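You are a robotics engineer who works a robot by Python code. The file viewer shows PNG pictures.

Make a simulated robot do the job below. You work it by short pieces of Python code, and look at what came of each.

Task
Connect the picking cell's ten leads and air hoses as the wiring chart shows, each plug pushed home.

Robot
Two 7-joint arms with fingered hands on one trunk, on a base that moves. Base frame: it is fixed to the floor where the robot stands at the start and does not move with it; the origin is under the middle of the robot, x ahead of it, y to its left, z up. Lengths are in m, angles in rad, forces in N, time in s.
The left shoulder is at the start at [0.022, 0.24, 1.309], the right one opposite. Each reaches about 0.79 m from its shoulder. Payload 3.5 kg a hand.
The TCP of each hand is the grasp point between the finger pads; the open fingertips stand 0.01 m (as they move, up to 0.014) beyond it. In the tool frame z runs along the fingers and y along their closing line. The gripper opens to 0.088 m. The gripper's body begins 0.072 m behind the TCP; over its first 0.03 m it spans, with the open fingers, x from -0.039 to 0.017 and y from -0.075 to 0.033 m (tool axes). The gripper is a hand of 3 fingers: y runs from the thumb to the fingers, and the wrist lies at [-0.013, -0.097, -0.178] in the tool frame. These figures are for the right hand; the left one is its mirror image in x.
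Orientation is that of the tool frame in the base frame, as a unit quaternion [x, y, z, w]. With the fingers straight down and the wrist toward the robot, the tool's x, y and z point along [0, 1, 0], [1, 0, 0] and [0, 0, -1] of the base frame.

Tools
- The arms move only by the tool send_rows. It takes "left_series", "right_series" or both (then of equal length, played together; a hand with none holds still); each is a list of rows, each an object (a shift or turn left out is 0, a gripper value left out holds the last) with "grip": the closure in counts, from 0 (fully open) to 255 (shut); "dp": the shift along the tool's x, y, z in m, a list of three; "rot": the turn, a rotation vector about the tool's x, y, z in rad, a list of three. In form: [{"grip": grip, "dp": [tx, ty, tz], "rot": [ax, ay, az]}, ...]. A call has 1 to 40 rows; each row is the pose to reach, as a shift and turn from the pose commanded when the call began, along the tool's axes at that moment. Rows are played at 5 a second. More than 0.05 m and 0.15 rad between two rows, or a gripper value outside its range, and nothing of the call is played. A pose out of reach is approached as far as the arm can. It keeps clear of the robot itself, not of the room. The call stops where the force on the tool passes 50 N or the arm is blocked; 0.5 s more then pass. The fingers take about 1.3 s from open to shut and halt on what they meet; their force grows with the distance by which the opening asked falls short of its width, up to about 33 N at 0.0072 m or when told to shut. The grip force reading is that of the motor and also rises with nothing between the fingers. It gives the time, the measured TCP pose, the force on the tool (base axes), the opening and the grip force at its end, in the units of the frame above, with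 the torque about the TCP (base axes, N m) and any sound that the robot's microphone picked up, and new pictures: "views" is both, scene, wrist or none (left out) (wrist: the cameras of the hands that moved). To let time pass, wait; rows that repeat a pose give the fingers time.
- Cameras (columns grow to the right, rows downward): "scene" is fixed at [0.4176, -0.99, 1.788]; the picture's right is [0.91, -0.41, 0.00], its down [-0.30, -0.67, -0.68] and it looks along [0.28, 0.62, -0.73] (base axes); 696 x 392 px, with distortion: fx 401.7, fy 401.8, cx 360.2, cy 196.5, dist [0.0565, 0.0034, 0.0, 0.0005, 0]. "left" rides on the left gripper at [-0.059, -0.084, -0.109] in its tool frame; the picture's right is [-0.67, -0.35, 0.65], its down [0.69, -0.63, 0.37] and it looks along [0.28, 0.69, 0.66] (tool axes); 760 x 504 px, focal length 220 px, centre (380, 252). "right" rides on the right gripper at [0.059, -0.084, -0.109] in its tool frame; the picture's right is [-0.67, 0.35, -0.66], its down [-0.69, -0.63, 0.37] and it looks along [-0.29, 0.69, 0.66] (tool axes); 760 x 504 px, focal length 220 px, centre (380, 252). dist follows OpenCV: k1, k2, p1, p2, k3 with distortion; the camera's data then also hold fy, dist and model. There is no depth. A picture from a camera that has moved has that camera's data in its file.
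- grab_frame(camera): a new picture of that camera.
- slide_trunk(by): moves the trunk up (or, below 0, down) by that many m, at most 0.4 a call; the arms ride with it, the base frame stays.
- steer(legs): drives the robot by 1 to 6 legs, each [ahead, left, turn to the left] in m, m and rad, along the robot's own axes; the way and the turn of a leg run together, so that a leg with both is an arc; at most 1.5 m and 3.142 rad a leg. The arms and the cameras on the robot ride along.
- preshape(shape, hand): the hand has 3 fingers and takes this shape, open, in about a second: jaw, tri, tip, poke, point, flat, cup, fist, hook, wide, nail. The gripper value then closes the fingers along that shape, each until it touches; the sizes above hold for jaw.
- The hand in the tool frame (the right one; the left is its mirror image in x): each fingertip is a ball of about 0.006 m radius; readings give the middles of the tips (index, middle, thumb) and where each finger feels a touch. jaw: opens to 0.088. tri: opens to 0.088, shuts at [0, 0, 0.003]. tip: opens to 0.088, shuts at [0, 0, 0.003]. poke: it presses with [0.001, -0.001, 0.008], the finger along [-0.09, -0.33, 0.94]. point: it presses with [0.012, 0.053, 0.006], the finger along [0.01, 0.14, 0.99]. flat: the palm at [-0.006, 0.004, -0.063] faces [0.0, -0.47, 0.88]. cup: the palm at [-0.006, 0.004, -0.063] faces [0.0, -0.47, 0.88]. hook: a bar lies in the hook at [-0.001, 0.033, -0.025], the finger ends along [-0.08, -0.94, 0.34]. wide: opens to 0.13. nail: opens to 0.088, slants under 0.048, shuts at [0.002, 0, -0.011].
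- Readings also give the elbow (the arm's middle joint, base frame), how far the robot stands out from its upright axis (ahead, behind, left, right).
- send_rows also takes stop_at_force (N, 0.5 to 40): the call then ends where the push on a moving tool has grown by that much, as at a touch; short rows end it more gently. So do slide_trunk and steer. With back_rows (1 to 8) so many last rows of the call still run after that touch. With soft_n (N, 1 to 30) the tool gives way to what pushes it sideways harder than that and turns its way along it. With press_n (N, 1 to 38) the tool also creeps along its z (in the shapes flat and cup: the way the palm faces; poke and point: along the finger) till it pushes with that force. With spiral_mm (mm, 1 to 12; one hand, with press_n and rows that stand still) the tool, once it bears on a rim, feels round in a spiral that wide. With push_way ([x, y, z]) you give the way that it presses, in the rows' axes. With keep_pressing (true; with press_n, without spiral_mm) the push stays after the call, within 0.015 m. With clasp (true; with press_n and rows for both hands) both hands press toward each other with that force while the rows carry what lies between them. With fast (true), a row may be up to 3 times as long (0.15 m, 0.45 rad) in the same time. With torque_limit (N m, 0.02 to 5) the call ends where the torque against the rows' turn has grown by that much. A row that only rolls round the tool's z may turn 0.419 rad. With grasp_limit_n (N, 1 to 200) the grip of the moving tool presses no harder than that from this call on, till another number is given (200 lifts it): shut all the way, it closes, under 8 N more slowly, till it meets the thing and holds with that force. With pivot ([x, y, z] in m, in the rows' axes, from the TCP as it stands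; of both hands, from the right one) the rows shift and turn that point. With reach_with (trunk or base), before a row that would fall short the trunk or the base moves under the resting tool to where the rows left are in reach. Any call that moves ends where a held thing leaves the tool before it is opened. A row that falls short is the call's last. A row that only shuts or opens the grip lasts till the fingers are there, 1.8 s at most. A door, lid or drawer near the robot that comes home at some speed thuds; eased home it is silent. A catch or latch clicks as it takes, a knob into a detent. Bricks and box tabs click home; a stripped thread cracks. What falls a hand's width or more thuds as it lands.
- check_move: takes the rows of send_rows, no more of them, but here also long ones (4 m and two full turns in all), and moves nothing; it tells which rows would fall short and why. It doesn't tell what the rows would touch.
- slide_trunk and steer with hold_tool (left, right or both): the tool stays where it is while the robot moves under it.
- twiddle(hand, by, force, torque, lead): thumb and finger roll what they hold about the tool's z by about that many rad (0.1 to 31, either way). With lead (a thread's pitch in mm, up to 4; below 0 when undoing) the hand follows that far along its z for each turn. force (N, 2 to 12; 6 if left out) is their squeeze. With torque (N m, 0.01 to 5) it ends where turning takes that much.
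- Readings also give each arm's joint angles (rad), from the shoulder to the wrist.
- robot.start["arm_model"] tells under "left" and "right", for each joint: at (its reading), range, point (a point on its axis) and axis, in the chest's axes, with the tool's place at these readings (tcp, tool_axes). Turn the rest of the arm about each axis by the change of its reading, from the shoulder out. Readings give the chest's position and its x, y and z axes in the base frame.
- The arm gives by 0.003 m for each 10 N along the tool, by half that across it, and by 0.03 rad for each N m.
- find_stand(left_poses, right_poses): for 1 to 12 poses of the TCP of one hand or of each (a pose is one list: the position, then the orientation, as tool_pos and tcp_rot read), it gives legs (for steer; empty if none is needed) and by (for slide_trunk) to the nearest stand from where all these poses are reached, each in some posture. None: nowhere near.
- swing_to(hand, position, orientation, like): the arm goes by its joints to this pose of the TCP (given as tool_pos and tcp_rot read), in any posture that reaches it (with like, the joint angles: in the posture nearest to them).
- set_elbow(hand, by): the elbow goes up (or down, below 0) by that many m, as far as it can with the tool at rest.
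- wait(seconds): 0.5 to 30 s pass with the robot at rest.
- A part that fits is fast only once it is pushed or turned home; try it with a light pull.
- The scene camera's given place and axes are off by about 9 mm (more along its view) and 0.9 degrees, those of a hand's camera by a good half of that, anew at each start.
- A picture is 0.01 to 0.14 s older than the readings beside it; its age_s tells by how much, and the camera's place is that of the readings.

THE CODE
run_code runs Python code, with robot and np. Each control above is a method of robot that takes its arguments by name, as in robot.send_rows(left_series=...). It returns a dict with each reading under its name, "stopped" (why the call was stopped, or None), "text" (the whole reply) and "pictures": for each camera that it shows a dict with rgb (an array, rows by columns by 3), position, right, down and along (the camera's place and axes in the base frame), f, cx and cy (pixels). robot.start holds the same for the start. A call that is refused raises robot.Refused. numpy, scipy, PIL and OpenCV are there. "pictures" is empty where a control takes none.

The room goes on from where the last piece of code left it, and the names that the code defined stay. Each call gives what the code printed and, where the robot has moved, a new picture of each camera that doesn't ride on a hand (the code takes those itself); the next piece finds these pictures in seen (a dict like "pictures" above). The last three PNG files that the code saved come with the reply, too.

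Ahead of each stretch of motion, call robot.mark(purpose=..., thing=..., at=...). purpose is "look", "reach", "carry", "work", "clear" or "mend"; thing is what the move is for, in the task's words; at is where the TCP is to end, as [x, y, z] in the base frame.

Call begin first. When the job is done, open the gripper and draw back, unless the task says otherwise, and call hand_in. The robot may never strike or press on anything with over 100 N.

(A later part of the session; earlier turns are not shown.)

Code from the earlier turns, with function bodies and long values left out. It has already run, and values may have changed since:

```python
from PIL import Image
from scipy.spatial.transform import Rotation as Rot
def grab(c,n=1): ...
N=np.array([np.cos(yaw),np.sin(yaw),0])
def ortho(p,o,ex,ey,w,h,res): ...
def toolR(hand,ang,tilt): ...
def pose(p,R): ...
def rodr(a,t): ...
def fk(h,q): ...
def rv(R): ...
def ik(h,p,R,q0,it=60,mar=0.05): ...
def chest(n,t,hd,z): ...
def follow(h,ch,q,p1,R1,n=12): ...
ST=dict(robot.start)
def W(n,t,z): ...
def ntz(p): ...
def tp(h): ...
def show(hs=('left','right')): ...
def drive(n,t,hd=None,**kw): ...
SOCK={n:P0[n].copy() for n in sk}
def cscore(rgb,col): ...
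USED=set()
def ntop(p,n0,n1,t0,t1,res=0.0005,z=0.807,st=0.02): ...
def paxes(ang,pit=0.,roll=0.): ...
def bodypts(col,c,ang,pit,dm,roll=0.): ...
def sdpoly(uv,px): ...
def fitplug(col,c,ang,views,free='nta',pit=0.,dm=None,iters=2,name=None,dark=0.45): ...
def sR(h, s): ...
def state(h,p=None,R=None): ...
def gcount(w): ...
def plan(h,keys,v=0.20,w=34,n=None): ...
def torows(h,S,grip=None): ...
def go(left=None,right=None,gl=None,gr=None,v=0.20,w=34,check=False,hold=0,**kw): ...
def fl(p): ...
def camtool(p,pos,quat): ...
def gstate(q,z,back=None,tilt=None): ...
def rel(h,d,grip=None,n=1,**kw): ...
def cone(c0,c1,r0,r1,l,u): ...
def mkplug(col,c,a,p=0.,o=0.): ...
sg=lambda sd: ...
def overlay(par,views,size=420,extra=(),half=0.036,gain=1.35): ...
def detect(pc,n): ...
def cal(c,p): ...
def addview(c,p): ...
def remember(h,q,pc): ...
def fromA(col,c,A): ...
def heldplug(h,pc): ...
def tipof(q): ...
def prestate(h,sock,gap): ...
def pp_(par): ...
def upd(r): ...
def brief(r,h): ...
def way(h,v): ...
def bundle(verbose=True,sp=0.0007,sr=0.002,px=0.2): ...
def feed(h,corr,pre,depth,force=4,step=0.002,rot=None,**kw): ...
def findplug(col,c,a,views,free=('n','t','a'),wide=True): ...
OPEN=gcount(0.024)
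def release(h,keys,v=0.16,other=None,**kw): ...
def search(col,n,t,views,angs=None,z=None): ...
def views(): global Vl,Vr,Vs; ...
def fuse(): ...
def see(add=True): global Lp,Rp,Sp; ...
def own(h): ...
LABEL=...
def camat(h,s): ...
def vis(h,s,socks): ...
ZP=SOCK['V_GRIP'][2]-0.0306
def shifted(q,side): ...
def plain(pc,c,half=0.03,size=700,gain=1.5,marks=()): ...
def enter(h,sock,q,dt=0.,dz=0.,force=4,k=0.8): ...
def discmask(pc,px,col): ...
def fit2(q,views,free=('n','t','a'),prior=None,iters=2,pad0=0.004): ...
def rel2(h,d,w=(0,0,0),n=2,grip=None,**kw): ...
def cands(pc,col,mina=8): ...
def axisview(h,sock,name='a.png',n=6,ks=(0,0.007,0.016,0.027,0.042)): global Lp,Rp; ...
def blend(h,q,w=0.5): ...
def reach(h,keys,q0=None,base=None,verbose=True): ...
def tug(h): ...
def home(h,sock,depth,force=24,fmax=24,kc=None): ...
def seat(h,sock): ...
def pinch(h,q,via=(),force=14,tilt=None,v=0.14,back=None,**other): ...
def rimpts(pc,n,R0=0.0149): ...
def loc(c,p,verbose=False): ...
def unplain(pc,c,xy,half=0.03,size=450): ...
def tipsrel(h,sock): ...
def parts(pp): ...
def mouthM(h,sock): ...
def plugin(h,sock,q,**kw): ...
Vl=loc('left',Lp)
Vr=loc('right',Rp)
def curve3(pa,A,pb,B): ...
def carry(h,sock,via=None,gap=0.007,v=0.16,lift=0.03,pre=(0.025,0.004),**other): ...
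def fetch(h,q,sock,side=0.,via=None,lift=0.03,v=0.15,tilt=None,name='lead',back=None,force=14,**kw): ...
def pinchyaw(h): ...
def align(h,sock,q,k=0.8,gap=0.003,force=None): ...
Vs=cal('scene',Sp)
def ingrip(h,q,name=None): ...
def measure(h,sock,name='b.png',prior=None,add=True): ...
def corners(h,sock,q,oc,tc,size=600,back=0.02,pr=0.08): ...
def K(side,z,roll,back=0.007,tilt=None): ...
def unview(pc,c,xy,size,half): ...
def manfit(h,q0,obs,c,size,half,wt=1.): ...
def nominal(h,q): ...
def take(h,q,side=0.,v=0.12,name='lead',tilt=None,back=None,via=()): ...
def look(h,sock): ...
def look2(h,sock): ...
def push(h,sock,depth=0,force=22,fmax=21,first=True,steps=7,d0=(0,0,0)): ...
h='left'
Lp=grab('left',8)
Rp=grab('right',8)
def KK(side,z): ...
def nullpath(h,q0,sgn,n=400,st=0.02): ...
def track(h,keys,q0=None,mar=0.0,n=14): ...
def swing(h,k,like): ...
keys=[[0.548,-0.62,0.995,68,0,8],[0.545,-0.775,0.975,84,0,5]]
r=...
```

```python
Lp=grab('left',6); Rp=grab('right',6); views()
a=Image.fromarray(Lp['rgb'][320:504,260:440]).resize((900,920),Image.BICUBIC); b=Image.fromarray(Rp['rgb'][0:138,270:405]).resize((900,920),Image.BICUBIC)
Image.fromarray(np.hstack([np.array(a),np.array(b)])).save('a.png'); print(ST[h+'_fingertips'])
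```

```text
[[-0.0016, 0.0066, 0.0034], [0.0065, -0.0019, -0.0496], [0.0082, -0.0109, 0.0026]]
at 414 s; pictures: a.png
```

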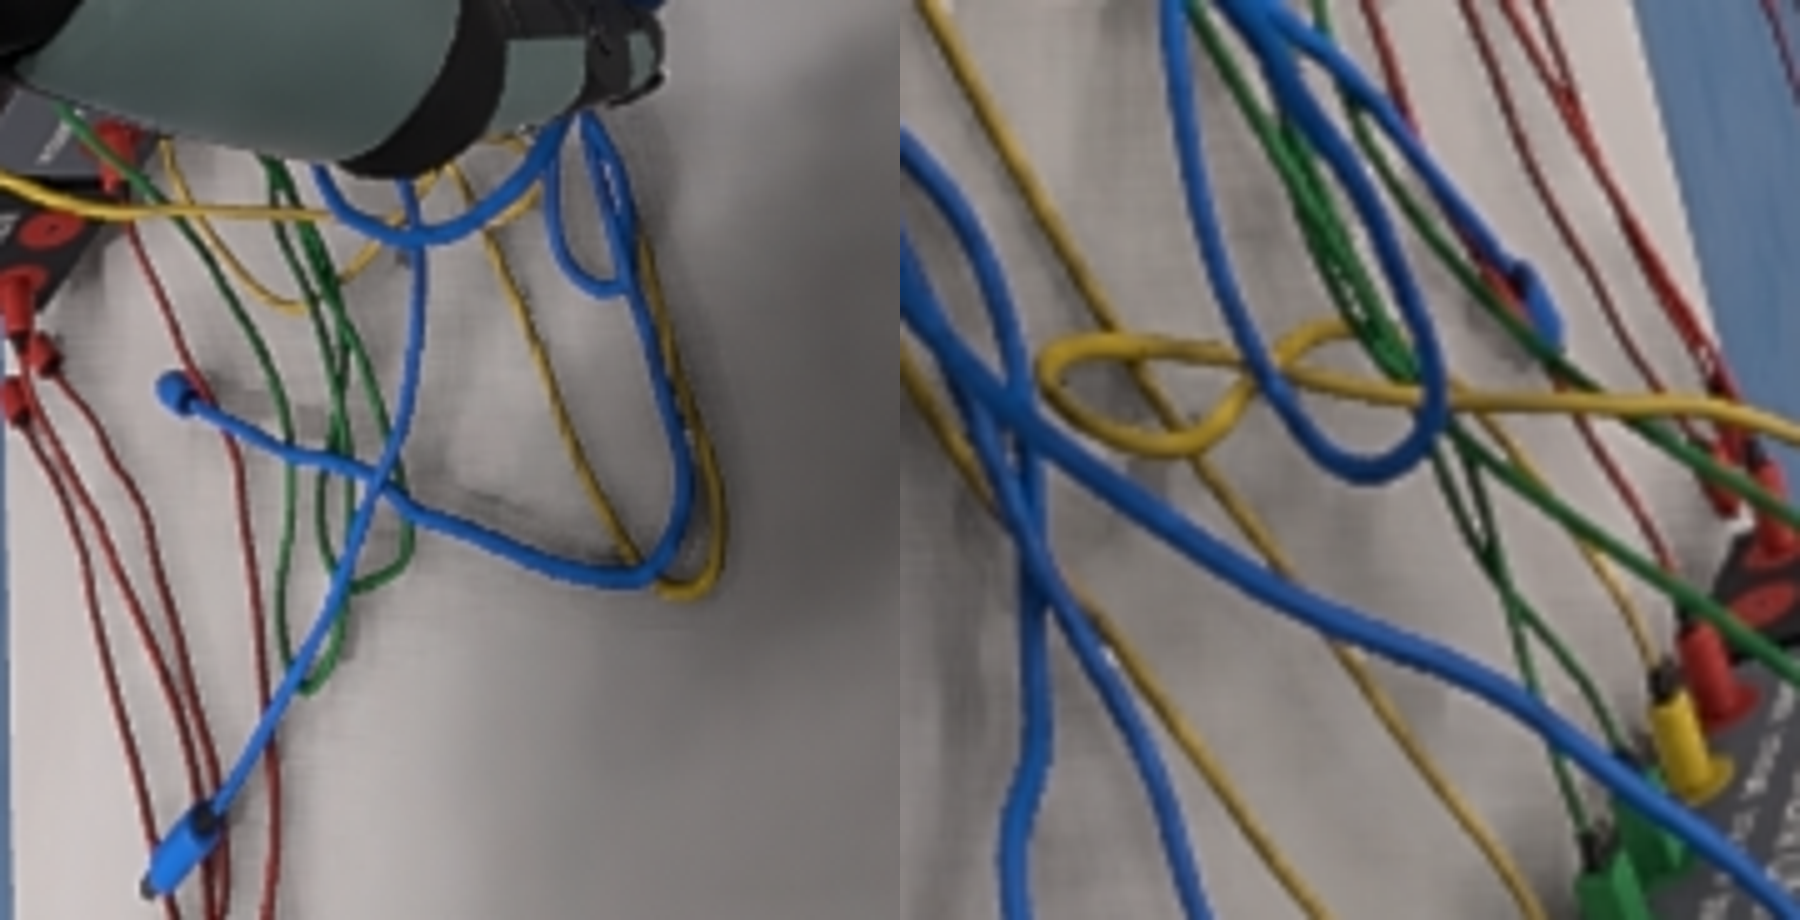

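```python
keys=[[0.575,-0.78,0.88,96,0,5],[0.60,-0.785,0.8145,102,0,5]]; print(track(h,keys,mar=0.03))
r=go(left=keys,v=0.12,hold=1); print(r['stopped'],ntz(ST[h+'_ft_force']).round(1),ST[h+'_fingertips'][::2],r.get('heard'),state(h).round(3))
see(add=False); Image.fromarray(np.hstack([Lp['rgb'],Rp['rgb']])).save('c.png'); Image.fromarray(plain(Vl,tp(h)[0],half=0.05,size=600)).save('b.png')
```

```text
(np.float64(0.00017497841761254286), np.float64(0.024016878642447725), array([ 1.41022648,  0.13011221, -1.43681648,  1.42413219,  1.30393055,
       -2.01744703,  2.47367999]), array([ 0.48493983, -0.52676887,  1.04871611]))
None [-0.2 -1.  -0.5] [[-0.0051, -0.0163, -0.0056], [0.0046, 0.0066, -0.0038]] None [  0.601  -0.786   0.815 102.444  -0.138   5.114]
at 417 s; pictures: scene, c.png, b.png
```

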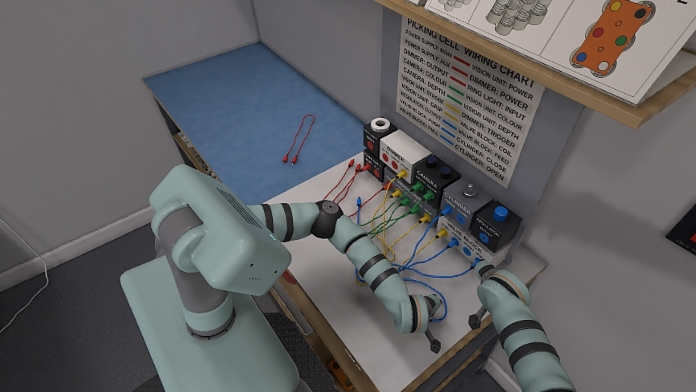

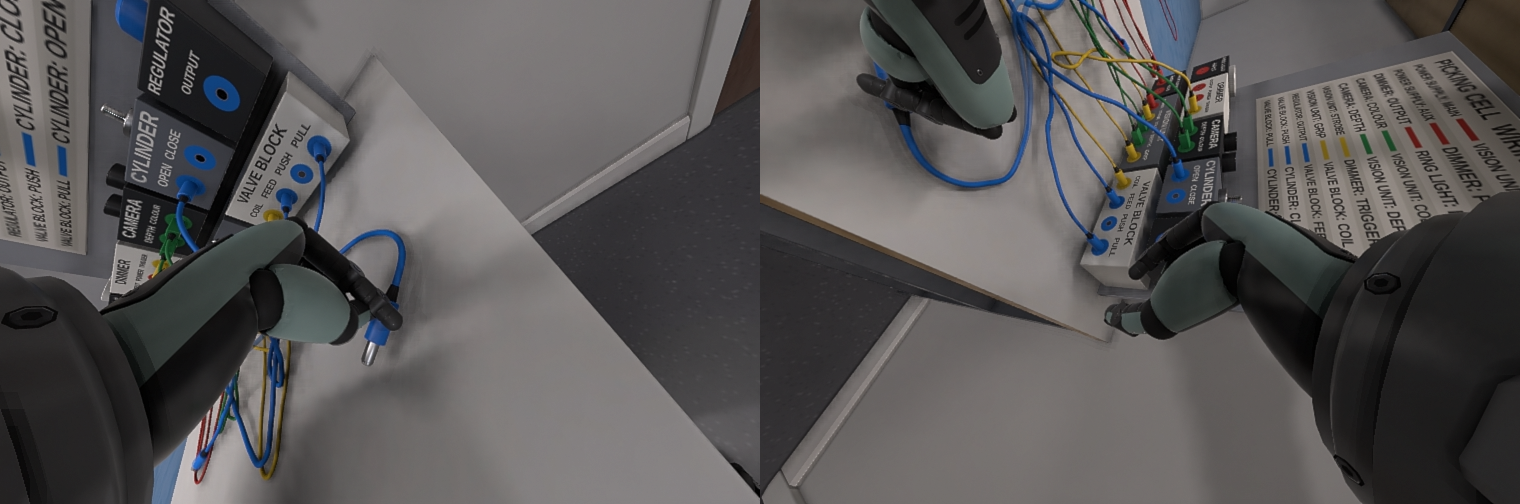

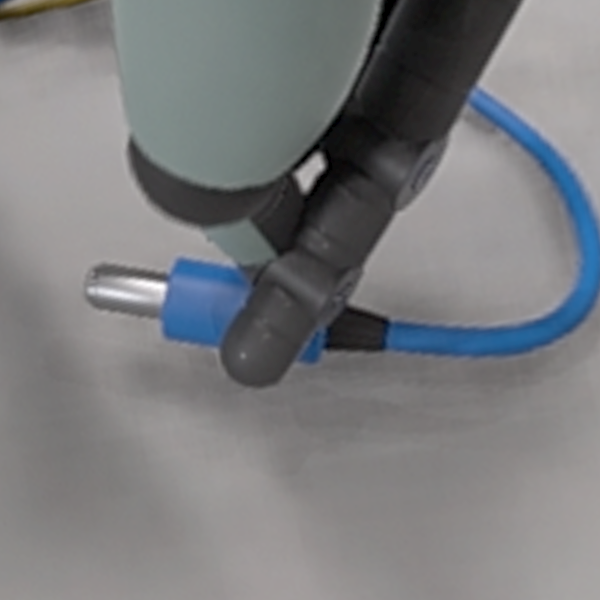

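```python
robot.mark(purpose='clear',thing='blue air hose plug',at=fl(W(0.60,-0.77,0.87)))
r=upd(robot.send_rows(left_series=[{'grip':235},{'grip':210},{'grip':185},{'grip':gcount(0.04)}])); print(r.get('heard'),ST[h+'_fingertips'],ntz(ST[h+'_ft_force']).round(1))
see(add=False); Image.fromarray(np.hstack([Lp['rgb'],Rp['rgb']])).save('c.png')
```

```text
None [[0.0004, 0.0256, 0.0028], [0.0063, -0.0028, -0.0385], [-0.0008, -0.0257, 0.0021]] [-0.1  0.3 -0.2]
at 419 s; pictures: scene, c.png
```

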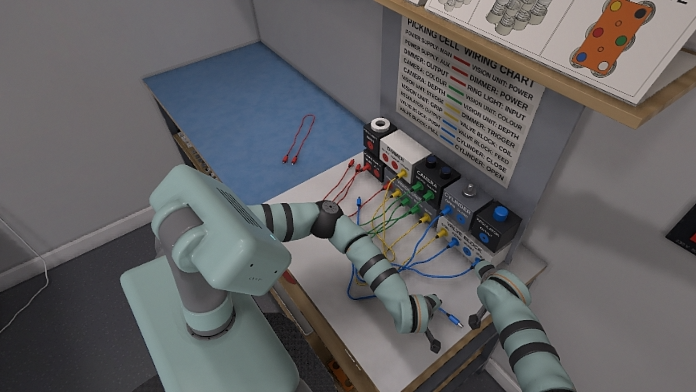

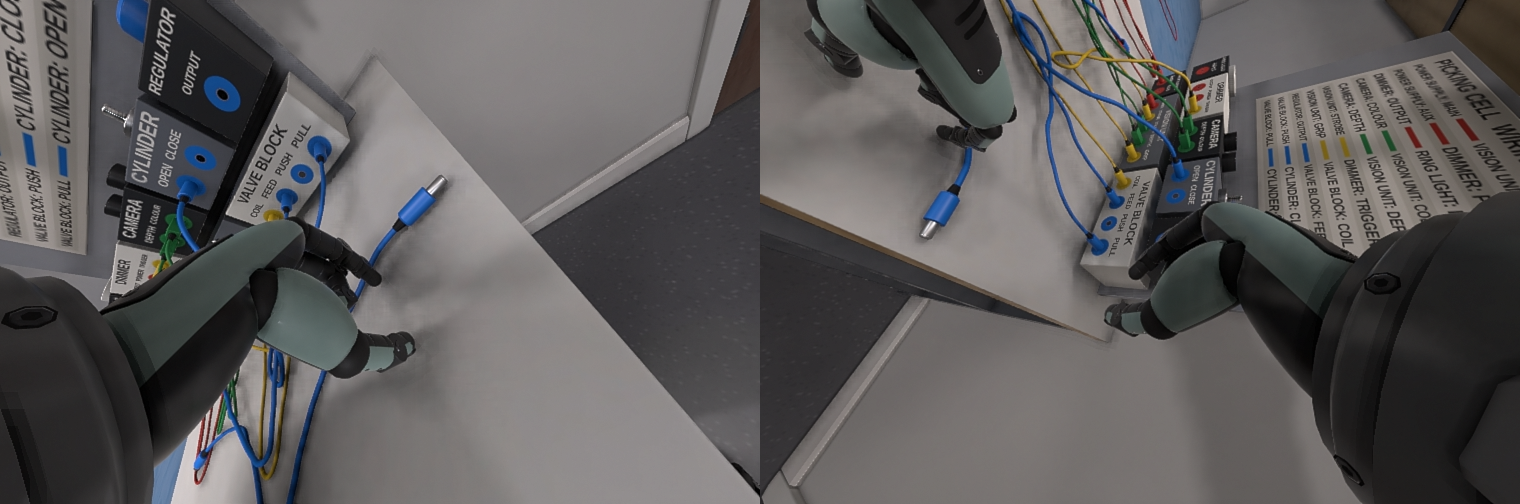

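```python
print(cands(Vr,'b'),cands(Vl,'b'))
q=findplug('b',W(*[c_[0] for c_ in cands(Vl,'b') if c_[0][1]<-0.8][0],ZP),np.radians(-88),[Vl,Vr]); print(pp_(q))
OBSL=[0.745,-0.605,1.005,0,0,60]
kl=[[0.598,-0.775,0.875,98,0,8],[0.635,-0.66,0.995,55,0,28],OBSL]; print(track('left',kl,mar=0.03))
g=gstate(q,0.852,back=0.016); kr=[[0.715,-0.865,0.95,-28,0,30],[0.69,-0.86,0.915,-55,0,31],g]; print(track('right',kr,mar=0.03))
r=go(left=kl,right=kr,check=True)
if 'every row is in reach' in r['text']:
    robot.mark(purpose='reach',thing='blue air hose plug',at=fl(q['c']))
    r=go(left=kl,right=kr,gl=OPEN,hold=1,w=40); print(r['stopped'],r.get('heard')); show()
    see(); q=findplug('b',q['c'],q['a'],[Vr]); print(pp_(q)); overlay(q,[Vr],size=400,half=0.05).save('a.png'); Image.fromarray(np.hstack([Lp['rgb'],Rp['rgb']])).save('c.png'); Image.fromarray(plain(Vs,W(0.62,-0.5,0.82),half=0.3,size=800)).save('b.png')
```

```text
[([0.62, -0.62], 133), ([0.726, -0.525], 135), ([0.681, -0.661], 163), ([0.652, -0.789], 167), ([0.654, -0.83], 198), ([0.662, -0.828], 157)] [([0.806, -0.716], 409), ([0.657, -0.83], 330), ([0.651, -0.792], 107), ([0.605, -0.604], 132), ([0.565, -0.532], 534), ([0.558, -0.35], 176)]
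n 0.6579 t -0.8292 z 0.8060 a -83.5 p 0.0 o 0.0 rms 0.076 nv 2
(np.float64(0.00017750590729351788), np.float64(0.15577844816624487), array([ 1.33806184,  1.06509119, -1.20383286,  1.87179348,  0.82279464,
       -0.55495616, -0.19945508]), array([ 0.43892393, -0.26996669,  1.1330515 ]))
(np.float64(0.00021249634613258462), np.float64(0.08238595426161804), array([ 1.41303409,  0.61745066, -1.49325128,  1.7611936 ,  1.26440726,
       -2.05934477,  1.92105989]), array([ 0.49464281, -1.01168731,  1.08970617]))
20 rows: every row is in reach
left fingertips at the last pose, as now bent (base frame): [[0.868, -0.454, 1.003], [0.83, -0.432, 1.03], [0.856, -0.402, 1.004]]
right fingertips at the last pose, as now bent (base frame): [[0.834, -0.646, 0.851], [0.809, -0.637, 0.89], [0.799, -0.658, 0.851]]
None None
left ntz [ 0.7455 -0.6051  1.0051] F [ 0.3  0.6 -0.7] w 0.0236 gf 0.0 elb [ 0.44 -0.27  1.12] q [ 1.28  1.04 -1.11  1.87  0.9  -0.62 -0.28]
right ntz [ 0.6569 -0.8133  0.8529] F [0.4 0.  0.5] w 0.0239 gf 0.0 elb [ 0.49 -1.01  1.1 ] q [ 1.45  0.62 -1.52  1.77  1.29 -2.06  1.95]
base [ 0.129 -0.703] 12.4 chest z 1.1443 t 425.5 stopped None
n 0.6570 t -0.8291 z 0.8060 a -83.3 p 0.0 o 0.0 rms 0.081 nv 1
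at 426 s; pictures: scene, a.png, c.png, b.png
```

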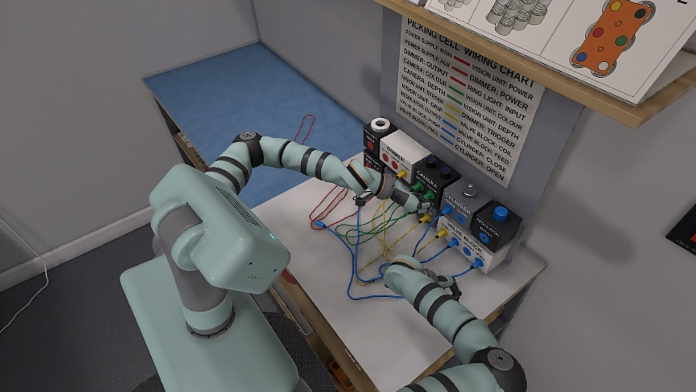

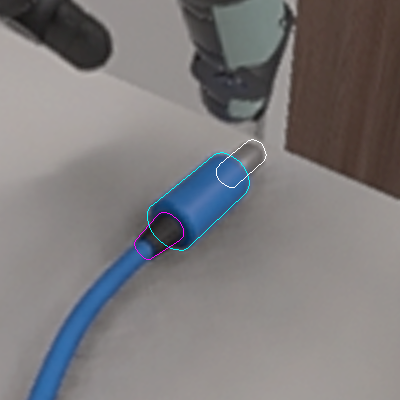

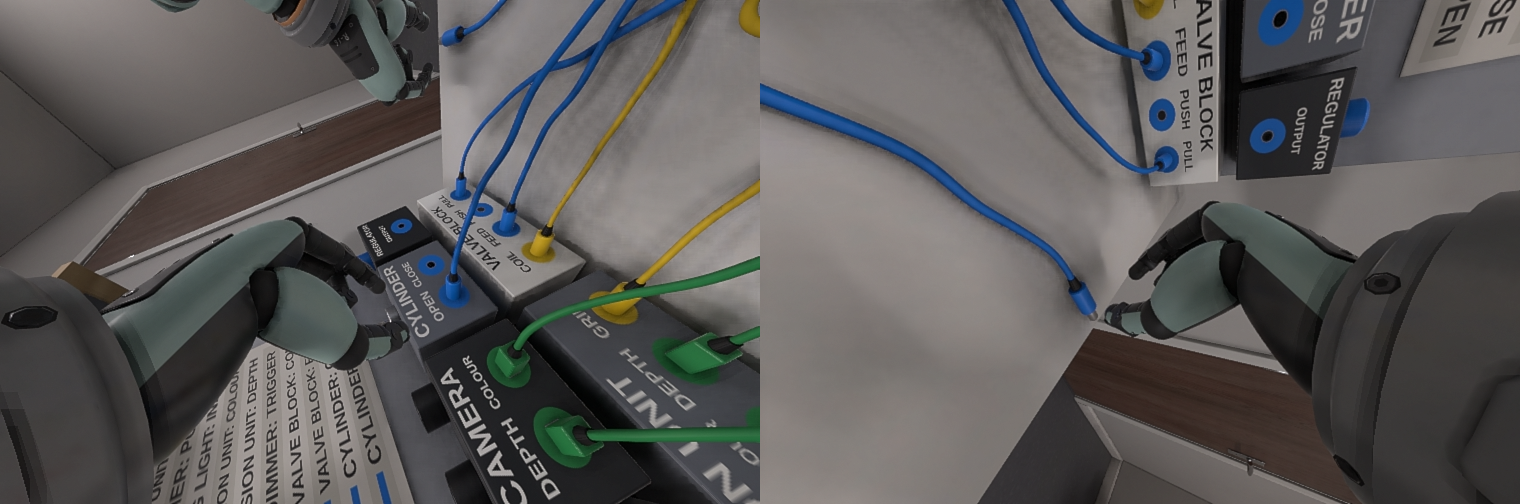

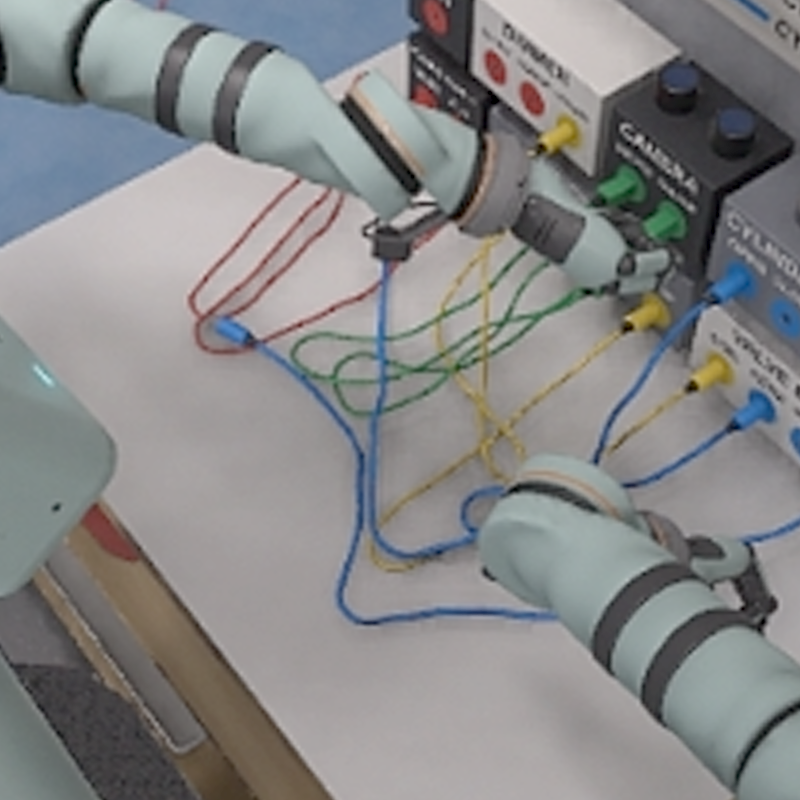

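```python
h='right'; sock='VB_PUSH'
if take(h,q,name='blue air hose'):
    robot.mark(purpose='carry',thing='blue air hose plug to '+LABEL[sock],at=fl(SOCK[sock]-0.035*N))
    r=carry(h,sock,via=[[0.685,-0.785,0.846,-52,0,32],[0.728,-0.732,0.848,-15,0,32]],gap=0.009,v=0.10,lift=0.014,pre=(0.016,0.003))
    q=look(h,sock)
```

```text
down [  0.6555  -0.8217   0.8108 -83.332   -0.0727  32.3865] [ 0.3 -0.5 -0.3] None
pressed 0.8097 [ 0.1 -0.4  1.3] [[0.0026, 0.0196, 0.0102], None, [0.0018, -0.0221, 0.0099]]
shut 13.2 [[0.0001, 0.0114, 0.0035], [0.0004, -0.0097, 0.0014]] [[0.0008, 0.0091, 0.0058], None, [0.0002, -0.0069, 0.002]] None
True n 0.6583 t -0.8290 z 0.8060 a -83.4 p 0.0 o 0.0 rms 0.100 nv 1 [-0.0038  0.0016  0.0072]
carried [ 0.7783 -0.721   0.8415  0.1129  0.412  32.1741] [-1.   0.5 -0.1] [[0.0001, 0.0114, 0.0035], [0.0004, -0.0097, 0.0014]] 5.7 None None
pred n 0.7853 t -0.7189 z 0.8359 a -0.0 p -0.4 o 0.3 rms 0.000 nv  tip [-8.3 -0.  -0.8] ns 4 10 pinch yaw -3.6
fit  n 0.7839 t -0.7206 z 0.8366 a -2.0 p 3.2 o 0.3 rms 0.223 nv 2 tip [-9.7 -2.6  1.5]
[[-40.8   9.7   0.9]
 [-42.1 -11.4   2.4]]
at 433 s; pictures: scene, a.png, b.png
```

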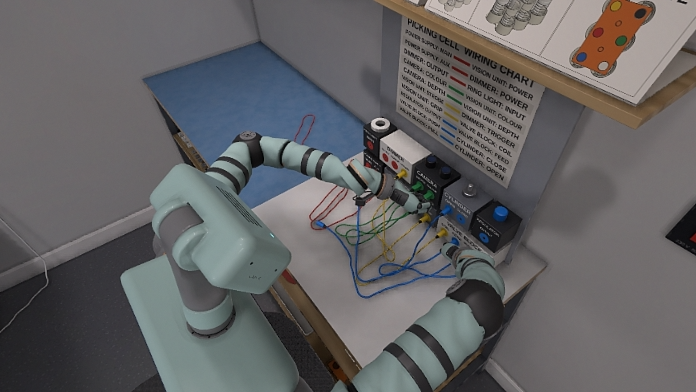

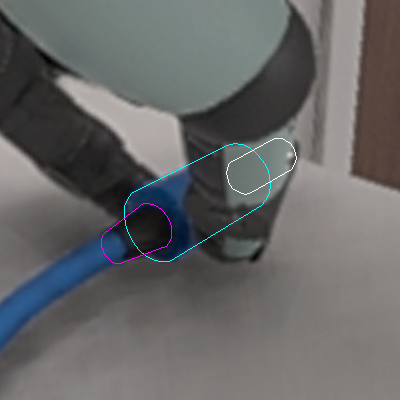

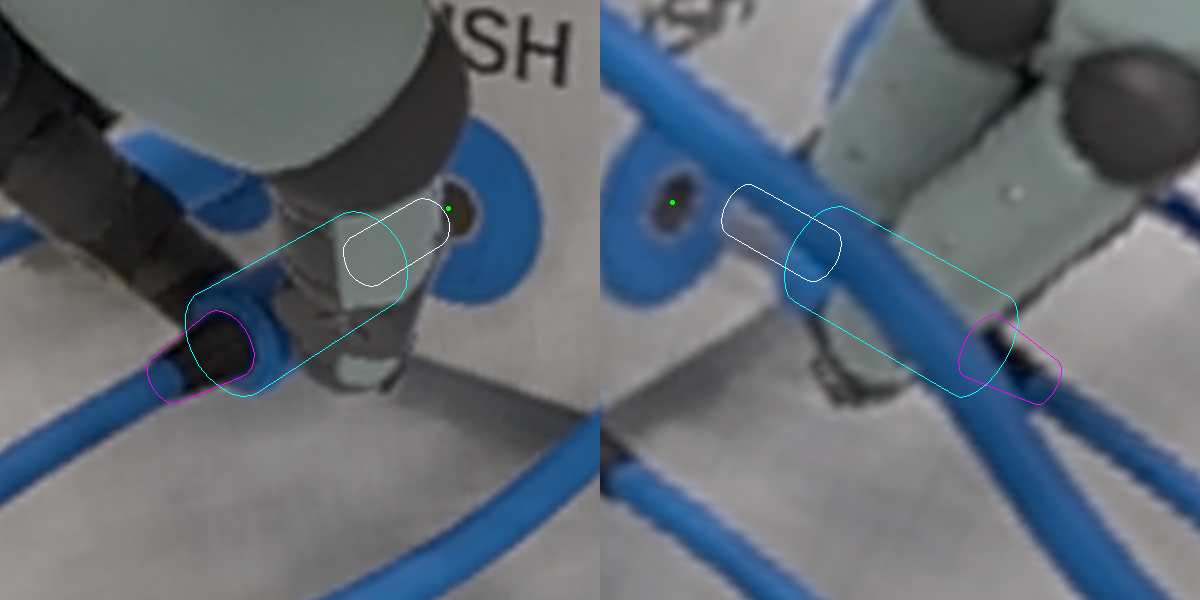

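```python
o,t=own(h)
qm=manfit(h,q,[(o,-0.0228,(167,378)),(o,-0.013,(226,345)),(t,0.027,(141,220)),(t,-0.0228,(440,380))],q['c'],600,0.036)
print(pp_(qm),(1000*ntz(tipof(qm)-SOCK[sock])).round(1))
overlay(qm,[o,t],size=600,extra=[SOCK[sock]],half=0.036).save('a.png')
if qm['rms']<0.6:
    q2,dep=enter(h,sock,qm); q0=look2(h,sock)
```

```text
[-0.1  0.2  0.1  0.2 -0.   0.1  0.1  0.1 -0.  -0.2  0.1 -0.2  0.3]
n 0.7844 t -0.7204 z 0.8359 a -2.8 p 1.0 o 0.0 rms 0.159 nv  [-9.2 -2.8 -0.3]
fed [ 1.2 -0.2 -0.6] stopped in row 9 (ri None
pred n 0.8001 t -0.7185 z 0.8358 a -0.6 p 0.5 o -0.1 rms 0.000 nv  tip [ 6.5  0.1 -0.6] ns 5 10 pinch yaw 0.8
fit  n 0.7995 t -0.7217 z 0.8378 a -9.6 p 7.1 o -0.1 rms 0.212 nv 2 tip [ 5.3 -7.2  4.5]
pred n 0.8001 t -0.7185 z 0.8358 a -0.6 p 0.5 o -0.1 rms 0.000 nv  [ 6.5  0.1 -0.6] [[-26.4   9.6   1.2]
 [-26.1  -9.9   2.3]]
at 436 s; pictures: scene, a.png, b.png
```

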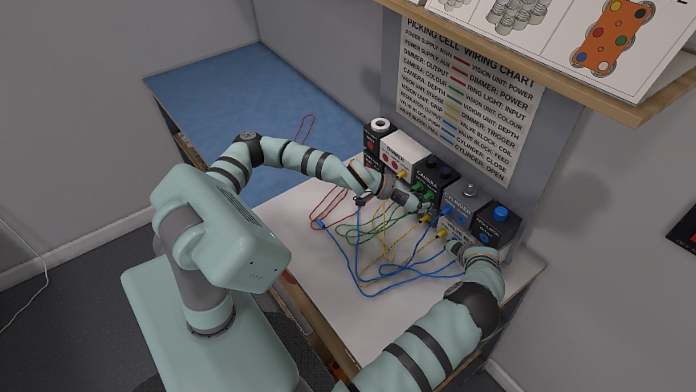

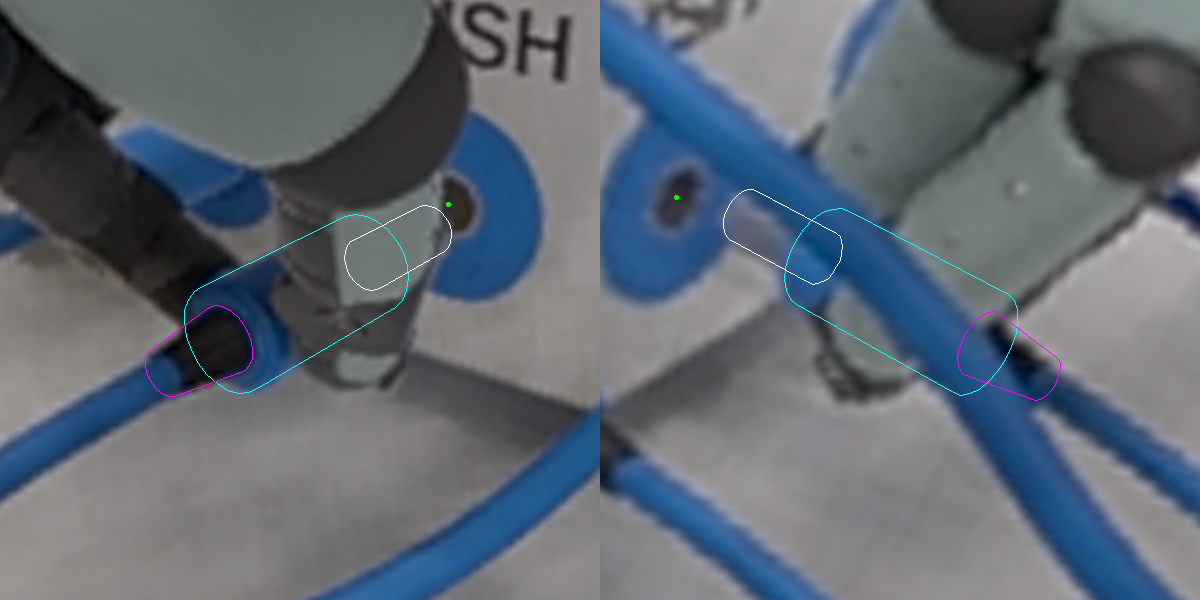

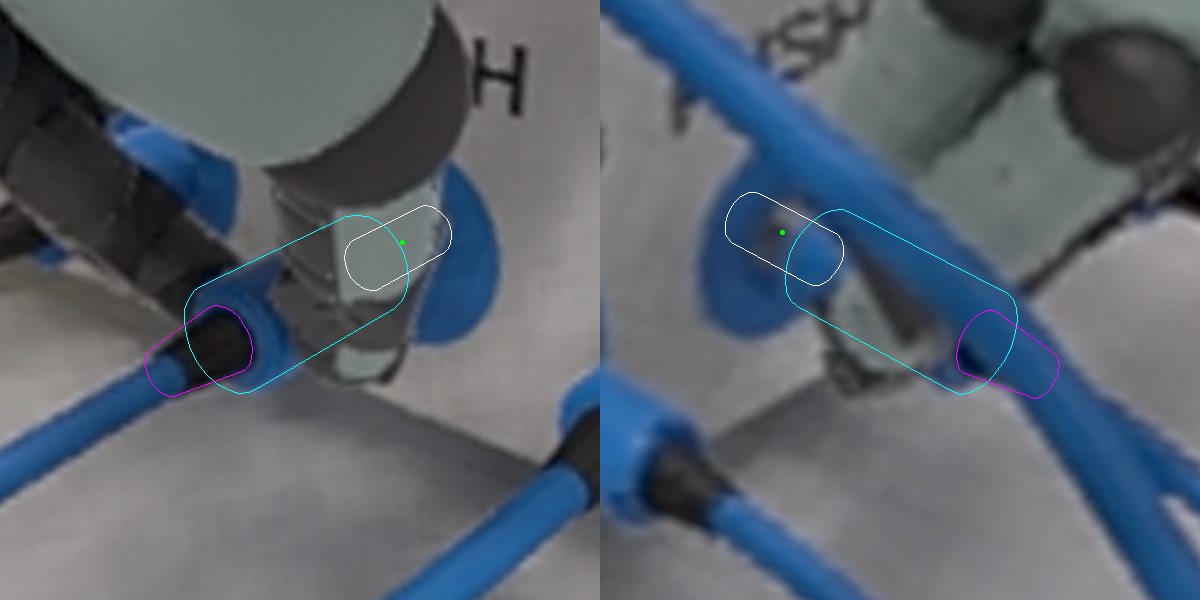

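```python
q3,hd=push(h,sock)
Image.fromarray(plain(Vs,W(0.62,-0.5,0.82),half=0.3,size=800)).save('b.png'); print(cands(Vs,'b'))
```

```text
step 0 F [-5.5 -0.6  0.9] M [ 0.01  0.03 -0.02] gf 22.0 tips [0.0013, 0.01, 0.0033] [0.0005, -0.0089, 0.0027] gap 23.7 None None
 step 1 F [-11.1   0.6   0.7] M [ 0.   -0.01 -0.02] gf 22.4 tips [0.0015, 0.0104, 0.0034] [0.0017, -0.0094, 0.002] gap 21.4 None None
 step 2 F [-10.1   1.    1.4] M [-0.01  0.02 -0.04] gf 21.6 tips [0.0015, 0.0104, 0.0034] [0.0017, -0.0094, 0.002] gap 14.9 None snap
seat [-16.8  -5.7   2.8] 0.198
[([0.564, -0.356], 184)]
at 439 s; pictures: scene, c.png, b.png
```

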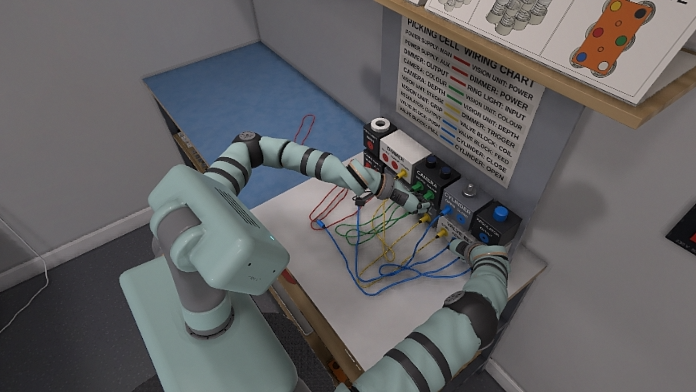

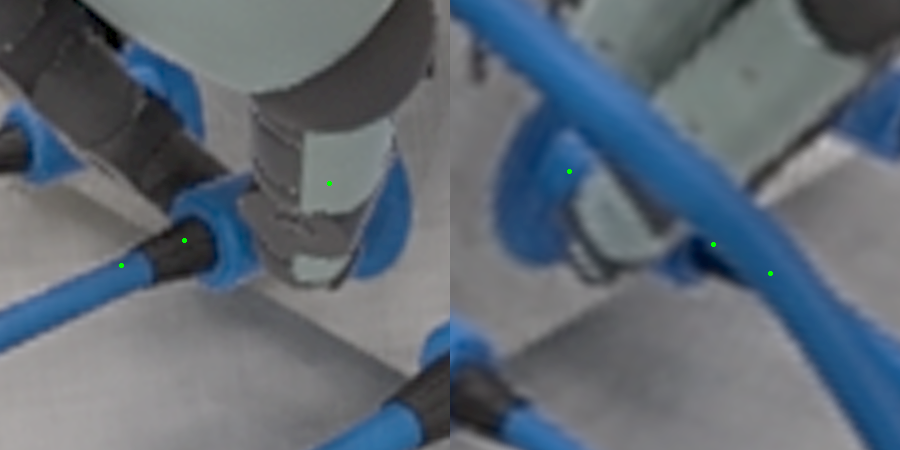

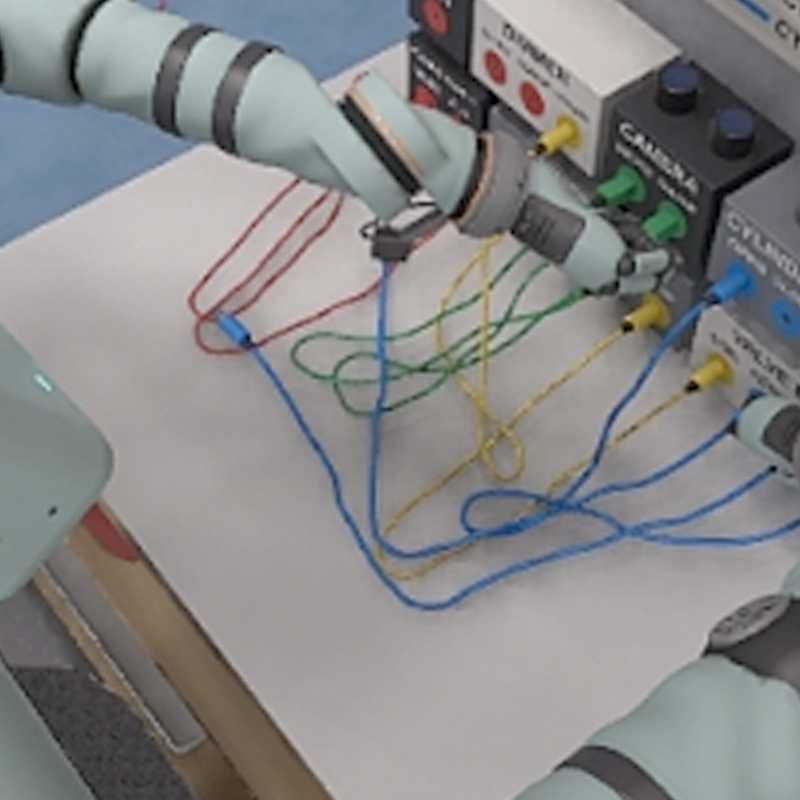

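```python
tug(h); USED.add(sock)
q=search('b',0.564,-0.356,[Vs],angs=[80,100]); print(pp_(q))
OBSR=[0.74,-0.89,0.925,-10,0,30]; print(vis('right',OBSR,['CY_CLOSE','REG']))
q=mkplug('b',W(0.564,-0.356,ZP),np.radians(90))
kl=[[0.67,-0.50,1.0,30,0,50],[0.59,-0.40,0.93,68,0,42],gstate(q,0.862,back=0.016,tilt=40)]
print(track('left',kl,mar=0.03)); kk=kl+[gstate(q,0.8105,tilt=40),[0.585,-0.40,0.88,75,0,50],[0.63,-0.47,0.945,52,0,58],[0.70,-0.59,0.975,22,0,56],[0.75,-0.672,0.947,0,0,42],[0.80,-0.674,0.94,0,0,25]]
for i in range(4,10): print(track('left',kk[:i],mar=0.03))
```

```text
pull [3.1 0.9 1.9] None
n 0.5641 t -0.3595 z 0.8060 a 97.5 p 0.0 o 0.0 rms 0.080 nv 1
['CY_CLOSE: px(442,187) margin 15 dist 0.34 ang 57', 'REG: px(433,225) margin -17 dist 0.28 ang 49']
(np.float64(0.00029853357794423123), np.float64(0.06958806731715822), array([ 0.76538855,  1.14265868, -0.99482222,  2.28216228,  1.06825882,
       -2.30023006,  1.7578517 ]), array([ 0.35181443, -0.21524275,  1.0396658 ]))
(np.float64(0.00029853357794423123), np.float64(0.06958806731715822), array([ 0.71923926,  1.11670155, -1.09443018,  2.17557058,  0.85429932,
       -2.11861951,  1.70872656]), array([ 0.34427272, -0.21744724,  1.02486178]))
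(np.float64(0.00029853357794423123), np.float64(0.06958806731715822), array([ 0.85809925,  1.10312225, -1.11594667,  2.30269716,  0.88606932,
       -2.24668674,  1.51142247]), array([ 0.3716136 , -0.22730513,  1.04208005]))
(np.float64(0.00029853357794423123), np.float64(0.06958806731715822), array([ 1.09661859,  1.09390363, -1.2034254 ,  2.341604  ,  0.74627856,
       -1.97157353,  1.10941843]), array([ 0.40951897, -0.24385205,  1.08130706]))
(np.float64(0.00029853357794423123), np.float64(0.06958806731715822), array([ 1.34110249,  1.00549013, -1.26970319,  2.09845822,  0.65112258,
       -1.21417624,  0.55827773]), array([ 0.45029366, -0.27986761,  1.11959895]))
(np.float64(0.00029853357794423123), np.float64(0.10964059934920554), array([ 1.61944607,  0.83378736, -1.54271993,  1.60836529,  1.23031222,
       -0.48515173, -0.22935191]), array([ 0.48907078, -0.34353095,  1.16545313]))
(np.float64(0.00029853357794423123), np.float64(0.11066450034378583), array([ 1.60730139,  0.60386487, -1.40387311,  1.02721753,  2.18026134,
       -0.84145941, -0.92242653]), array([ 0.50817503, -0.40639513,  1.14434338]))
at 440 s; pictures: scene
```

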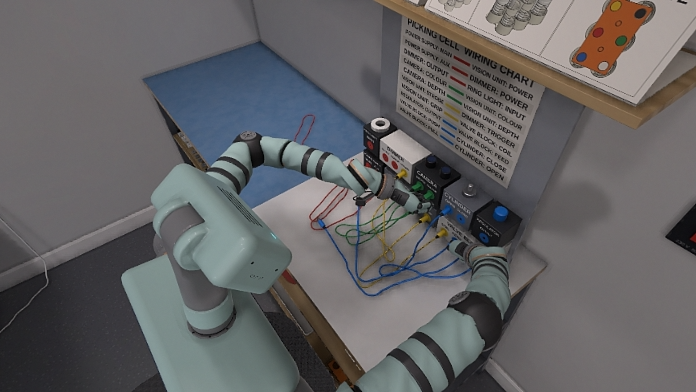

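```python
for s_ in ([0.78,-0.885,0.94,-20,0,45],[0.79,-0.89,0.95,-25,0,50],[0.80,-0.895,0.95,-30,0,50],[0.79,-0.89,0.97,-15,0,55]):
    print(s_,vis('right',s_,['CY_CLOSE','REG']),track('right',[[0.77,-0.74,0.88,0,0,34],[0.75,-0.83,0.93,-12,0,42],s_],mar=0.03)[::2])
```

```text
[0.78, -0.885, 0.94, -20, 0, 45] ['CY_CLOSE: px(431,134) margin 69 dist 0.30 ang 57', 'REG: px(415,181) margin 31 dist 0.24 ang 47'] (np.float64(0.00029746382040072124), array([ 1.84538199,  1.06340821, -2.02725009,  1.68566509,  0.45344287,
       -0.34743722,  0.74419471]))
[0.79, -0.89, 0.95, -25, 0, 50] ['CY_CLOSE: px(432,104) margin 98 dist 0.29 ang 57', 'REG: px(410,157) margin 54 dist 0.23 ang 46'] (np.float64(0.00029746382040072124), array([ 1.81046022,  1.05808602, -1.96331929,  1.70618029,  0.4428233 ,
       -0.53714046,  0.81860267]))
[0.8, -0.895, 0.95, -30, 0, 50] ['CY_CLOSE: px(437,71) margin 131 dist 0.28 ang 57', 'REG: px(413,133) margin 74 dist 0.22 ang 46'] (np.float64(0.00029746382040072124), array([ 1.82393265,  1.01790358, -1.97732321,  1.66735984,  0.51199291,
       -0.61299015,  0.86429312]))
[0.79, -0.89, 0.97, -15, 0, 55] ['CY_CLOSE: px(414,133) margin 74 dist 0.31 ang 60', 'REG: px(392,172) margin 50 dist 0.25 ang 51'] (np.float64(0.00029746382040072124), array([ 1.76401716,  1.14024798, -1.89141769,  1.72208357,  0.255728  ,
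       -0.36891921,  0.69929558]))
at 440 s; pictures: none, as the robot has not moved
```

```python
OBSR=[0.785,-0.89,0.945,-22,0,46]
q=mkplug('b',W(0.564,-0.358,ZP),np.radians(95)); kl[-1]=gstate(q,0.862,back=0.016,tilt=40)
robot.mark(purpose='clear',thing='blue plug in valve block PUSH; left hand to its other plug',at=fl(W(*OBSR[:3])))
r=release('right',[[0.765,-0.745,0.885,-2,0,34],[0.755,-0.83,0.925,-12,0,41],OBSR],other=dict(left=kl),hold=1,w=38); print(r['stopped'],r.get('heard')); show()
h='left'; see(); q=findplug('b',q['c'],q['a'],[Vl]); print(pp_(q)); overlay(q,[Vl],size=500,half=0.05).save('a.png'); Image.fromarray(np.hstack([Lp['rgb'],Rp['rgb']])).save('c.png')
```

```text
None None
left ntz [ 0.5657 -0.3736  0.8622] F [-0.7 -0.1 -0.1] w 0.0236 gf 0.0 elb [ 0.35 -0.23  1.04] q [ 0.78  1.1  -1.    2.24  1.17 -2.43  1.88]
right ntz [ 0.7837 -0.89    0.9442] F [ 0.9  0.3 -0.6] w 0.0242 gf 0.1 elb [ 0.45 -1.1   1.23] q [ 1.86  1.05 -2.04  1.68  0.47 -0.41  0.79]
base [ 0.129 -0.703] 12.4 chest z 1.1455 t 444.3 stopped None
n 0.5658 t -0.3597 z 0.8060 a 84.7 p 0.0 o 0.0 rms 0.117 nv 1
at 444 s; pictures: scene, a.png, c.png
```

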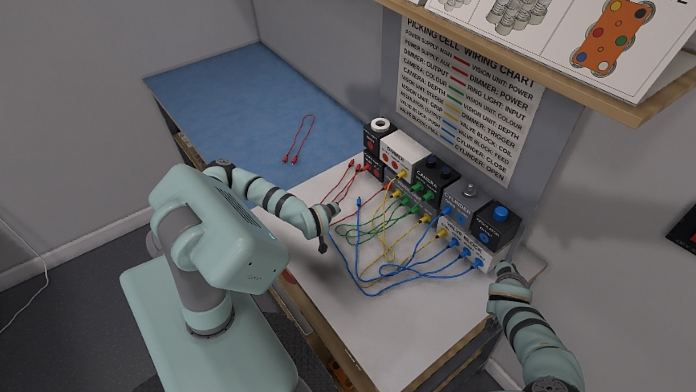

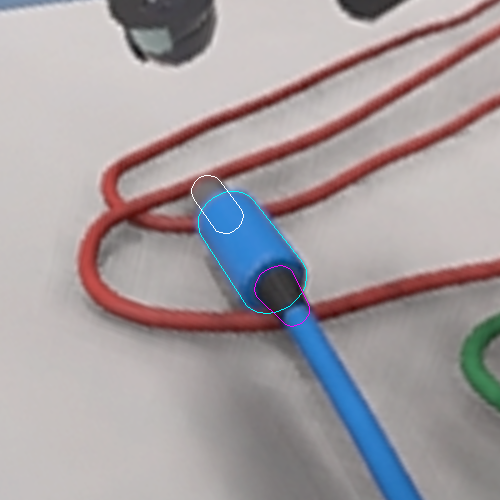

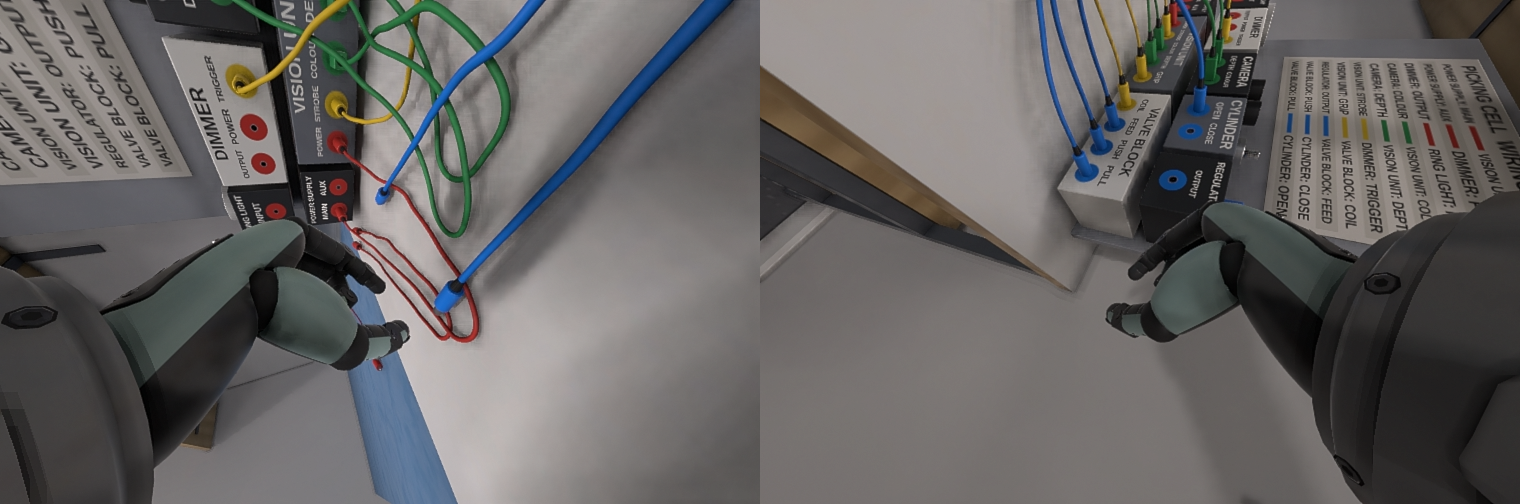

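```python
ntop(Vl,0.52,0.61,-0.41,-0.30,res=0.00012,z=0.8016,st=0.01).save('b.png')
for z_,p_ in ((0.806,0),(0.808,0),(0.808,-8),(0.810,0)):
    q0=mkplug('b',W(q['n'],q['t'],z_),q['a'],np.radians(p_)); qq=fit2(q0,[Vl],free=('n','t','a')); print(pp_(qq))
qq=fit2(q,[Vl],free=('n','t','z','a','p'),prior=dict(z=.003,p=.15),iters=3); print(pp_(qq)); overlay(qq,[Vl],size=600,half=0.035).save('a.png')
```

```text
n 0.5658 t -0.3596 z 0.8060 a 84.7 p 0.0 o 0.0 rms 0.117 nv 1
n 0.5645 t -0.3625 z 0.8080 a 84.4 p 0.0 o 0.0 rms 0.105 nv 1
n 0.5642 t -0.3637 z 0.8080 a 81.2 p -8.0 o 0.0 rms 0.194 nv 1
n 0.5631 t -0.3654 z 0.8100 a 84.2 p 0.0 o 0.0 rms 0.110 nv 1
n 0.5637 t -0.3641 z 0.8092 a 84.5 p 0.6 o 0.0 rms 0.109 nv 1
at 444 s; pictures: b.png, a.png
```

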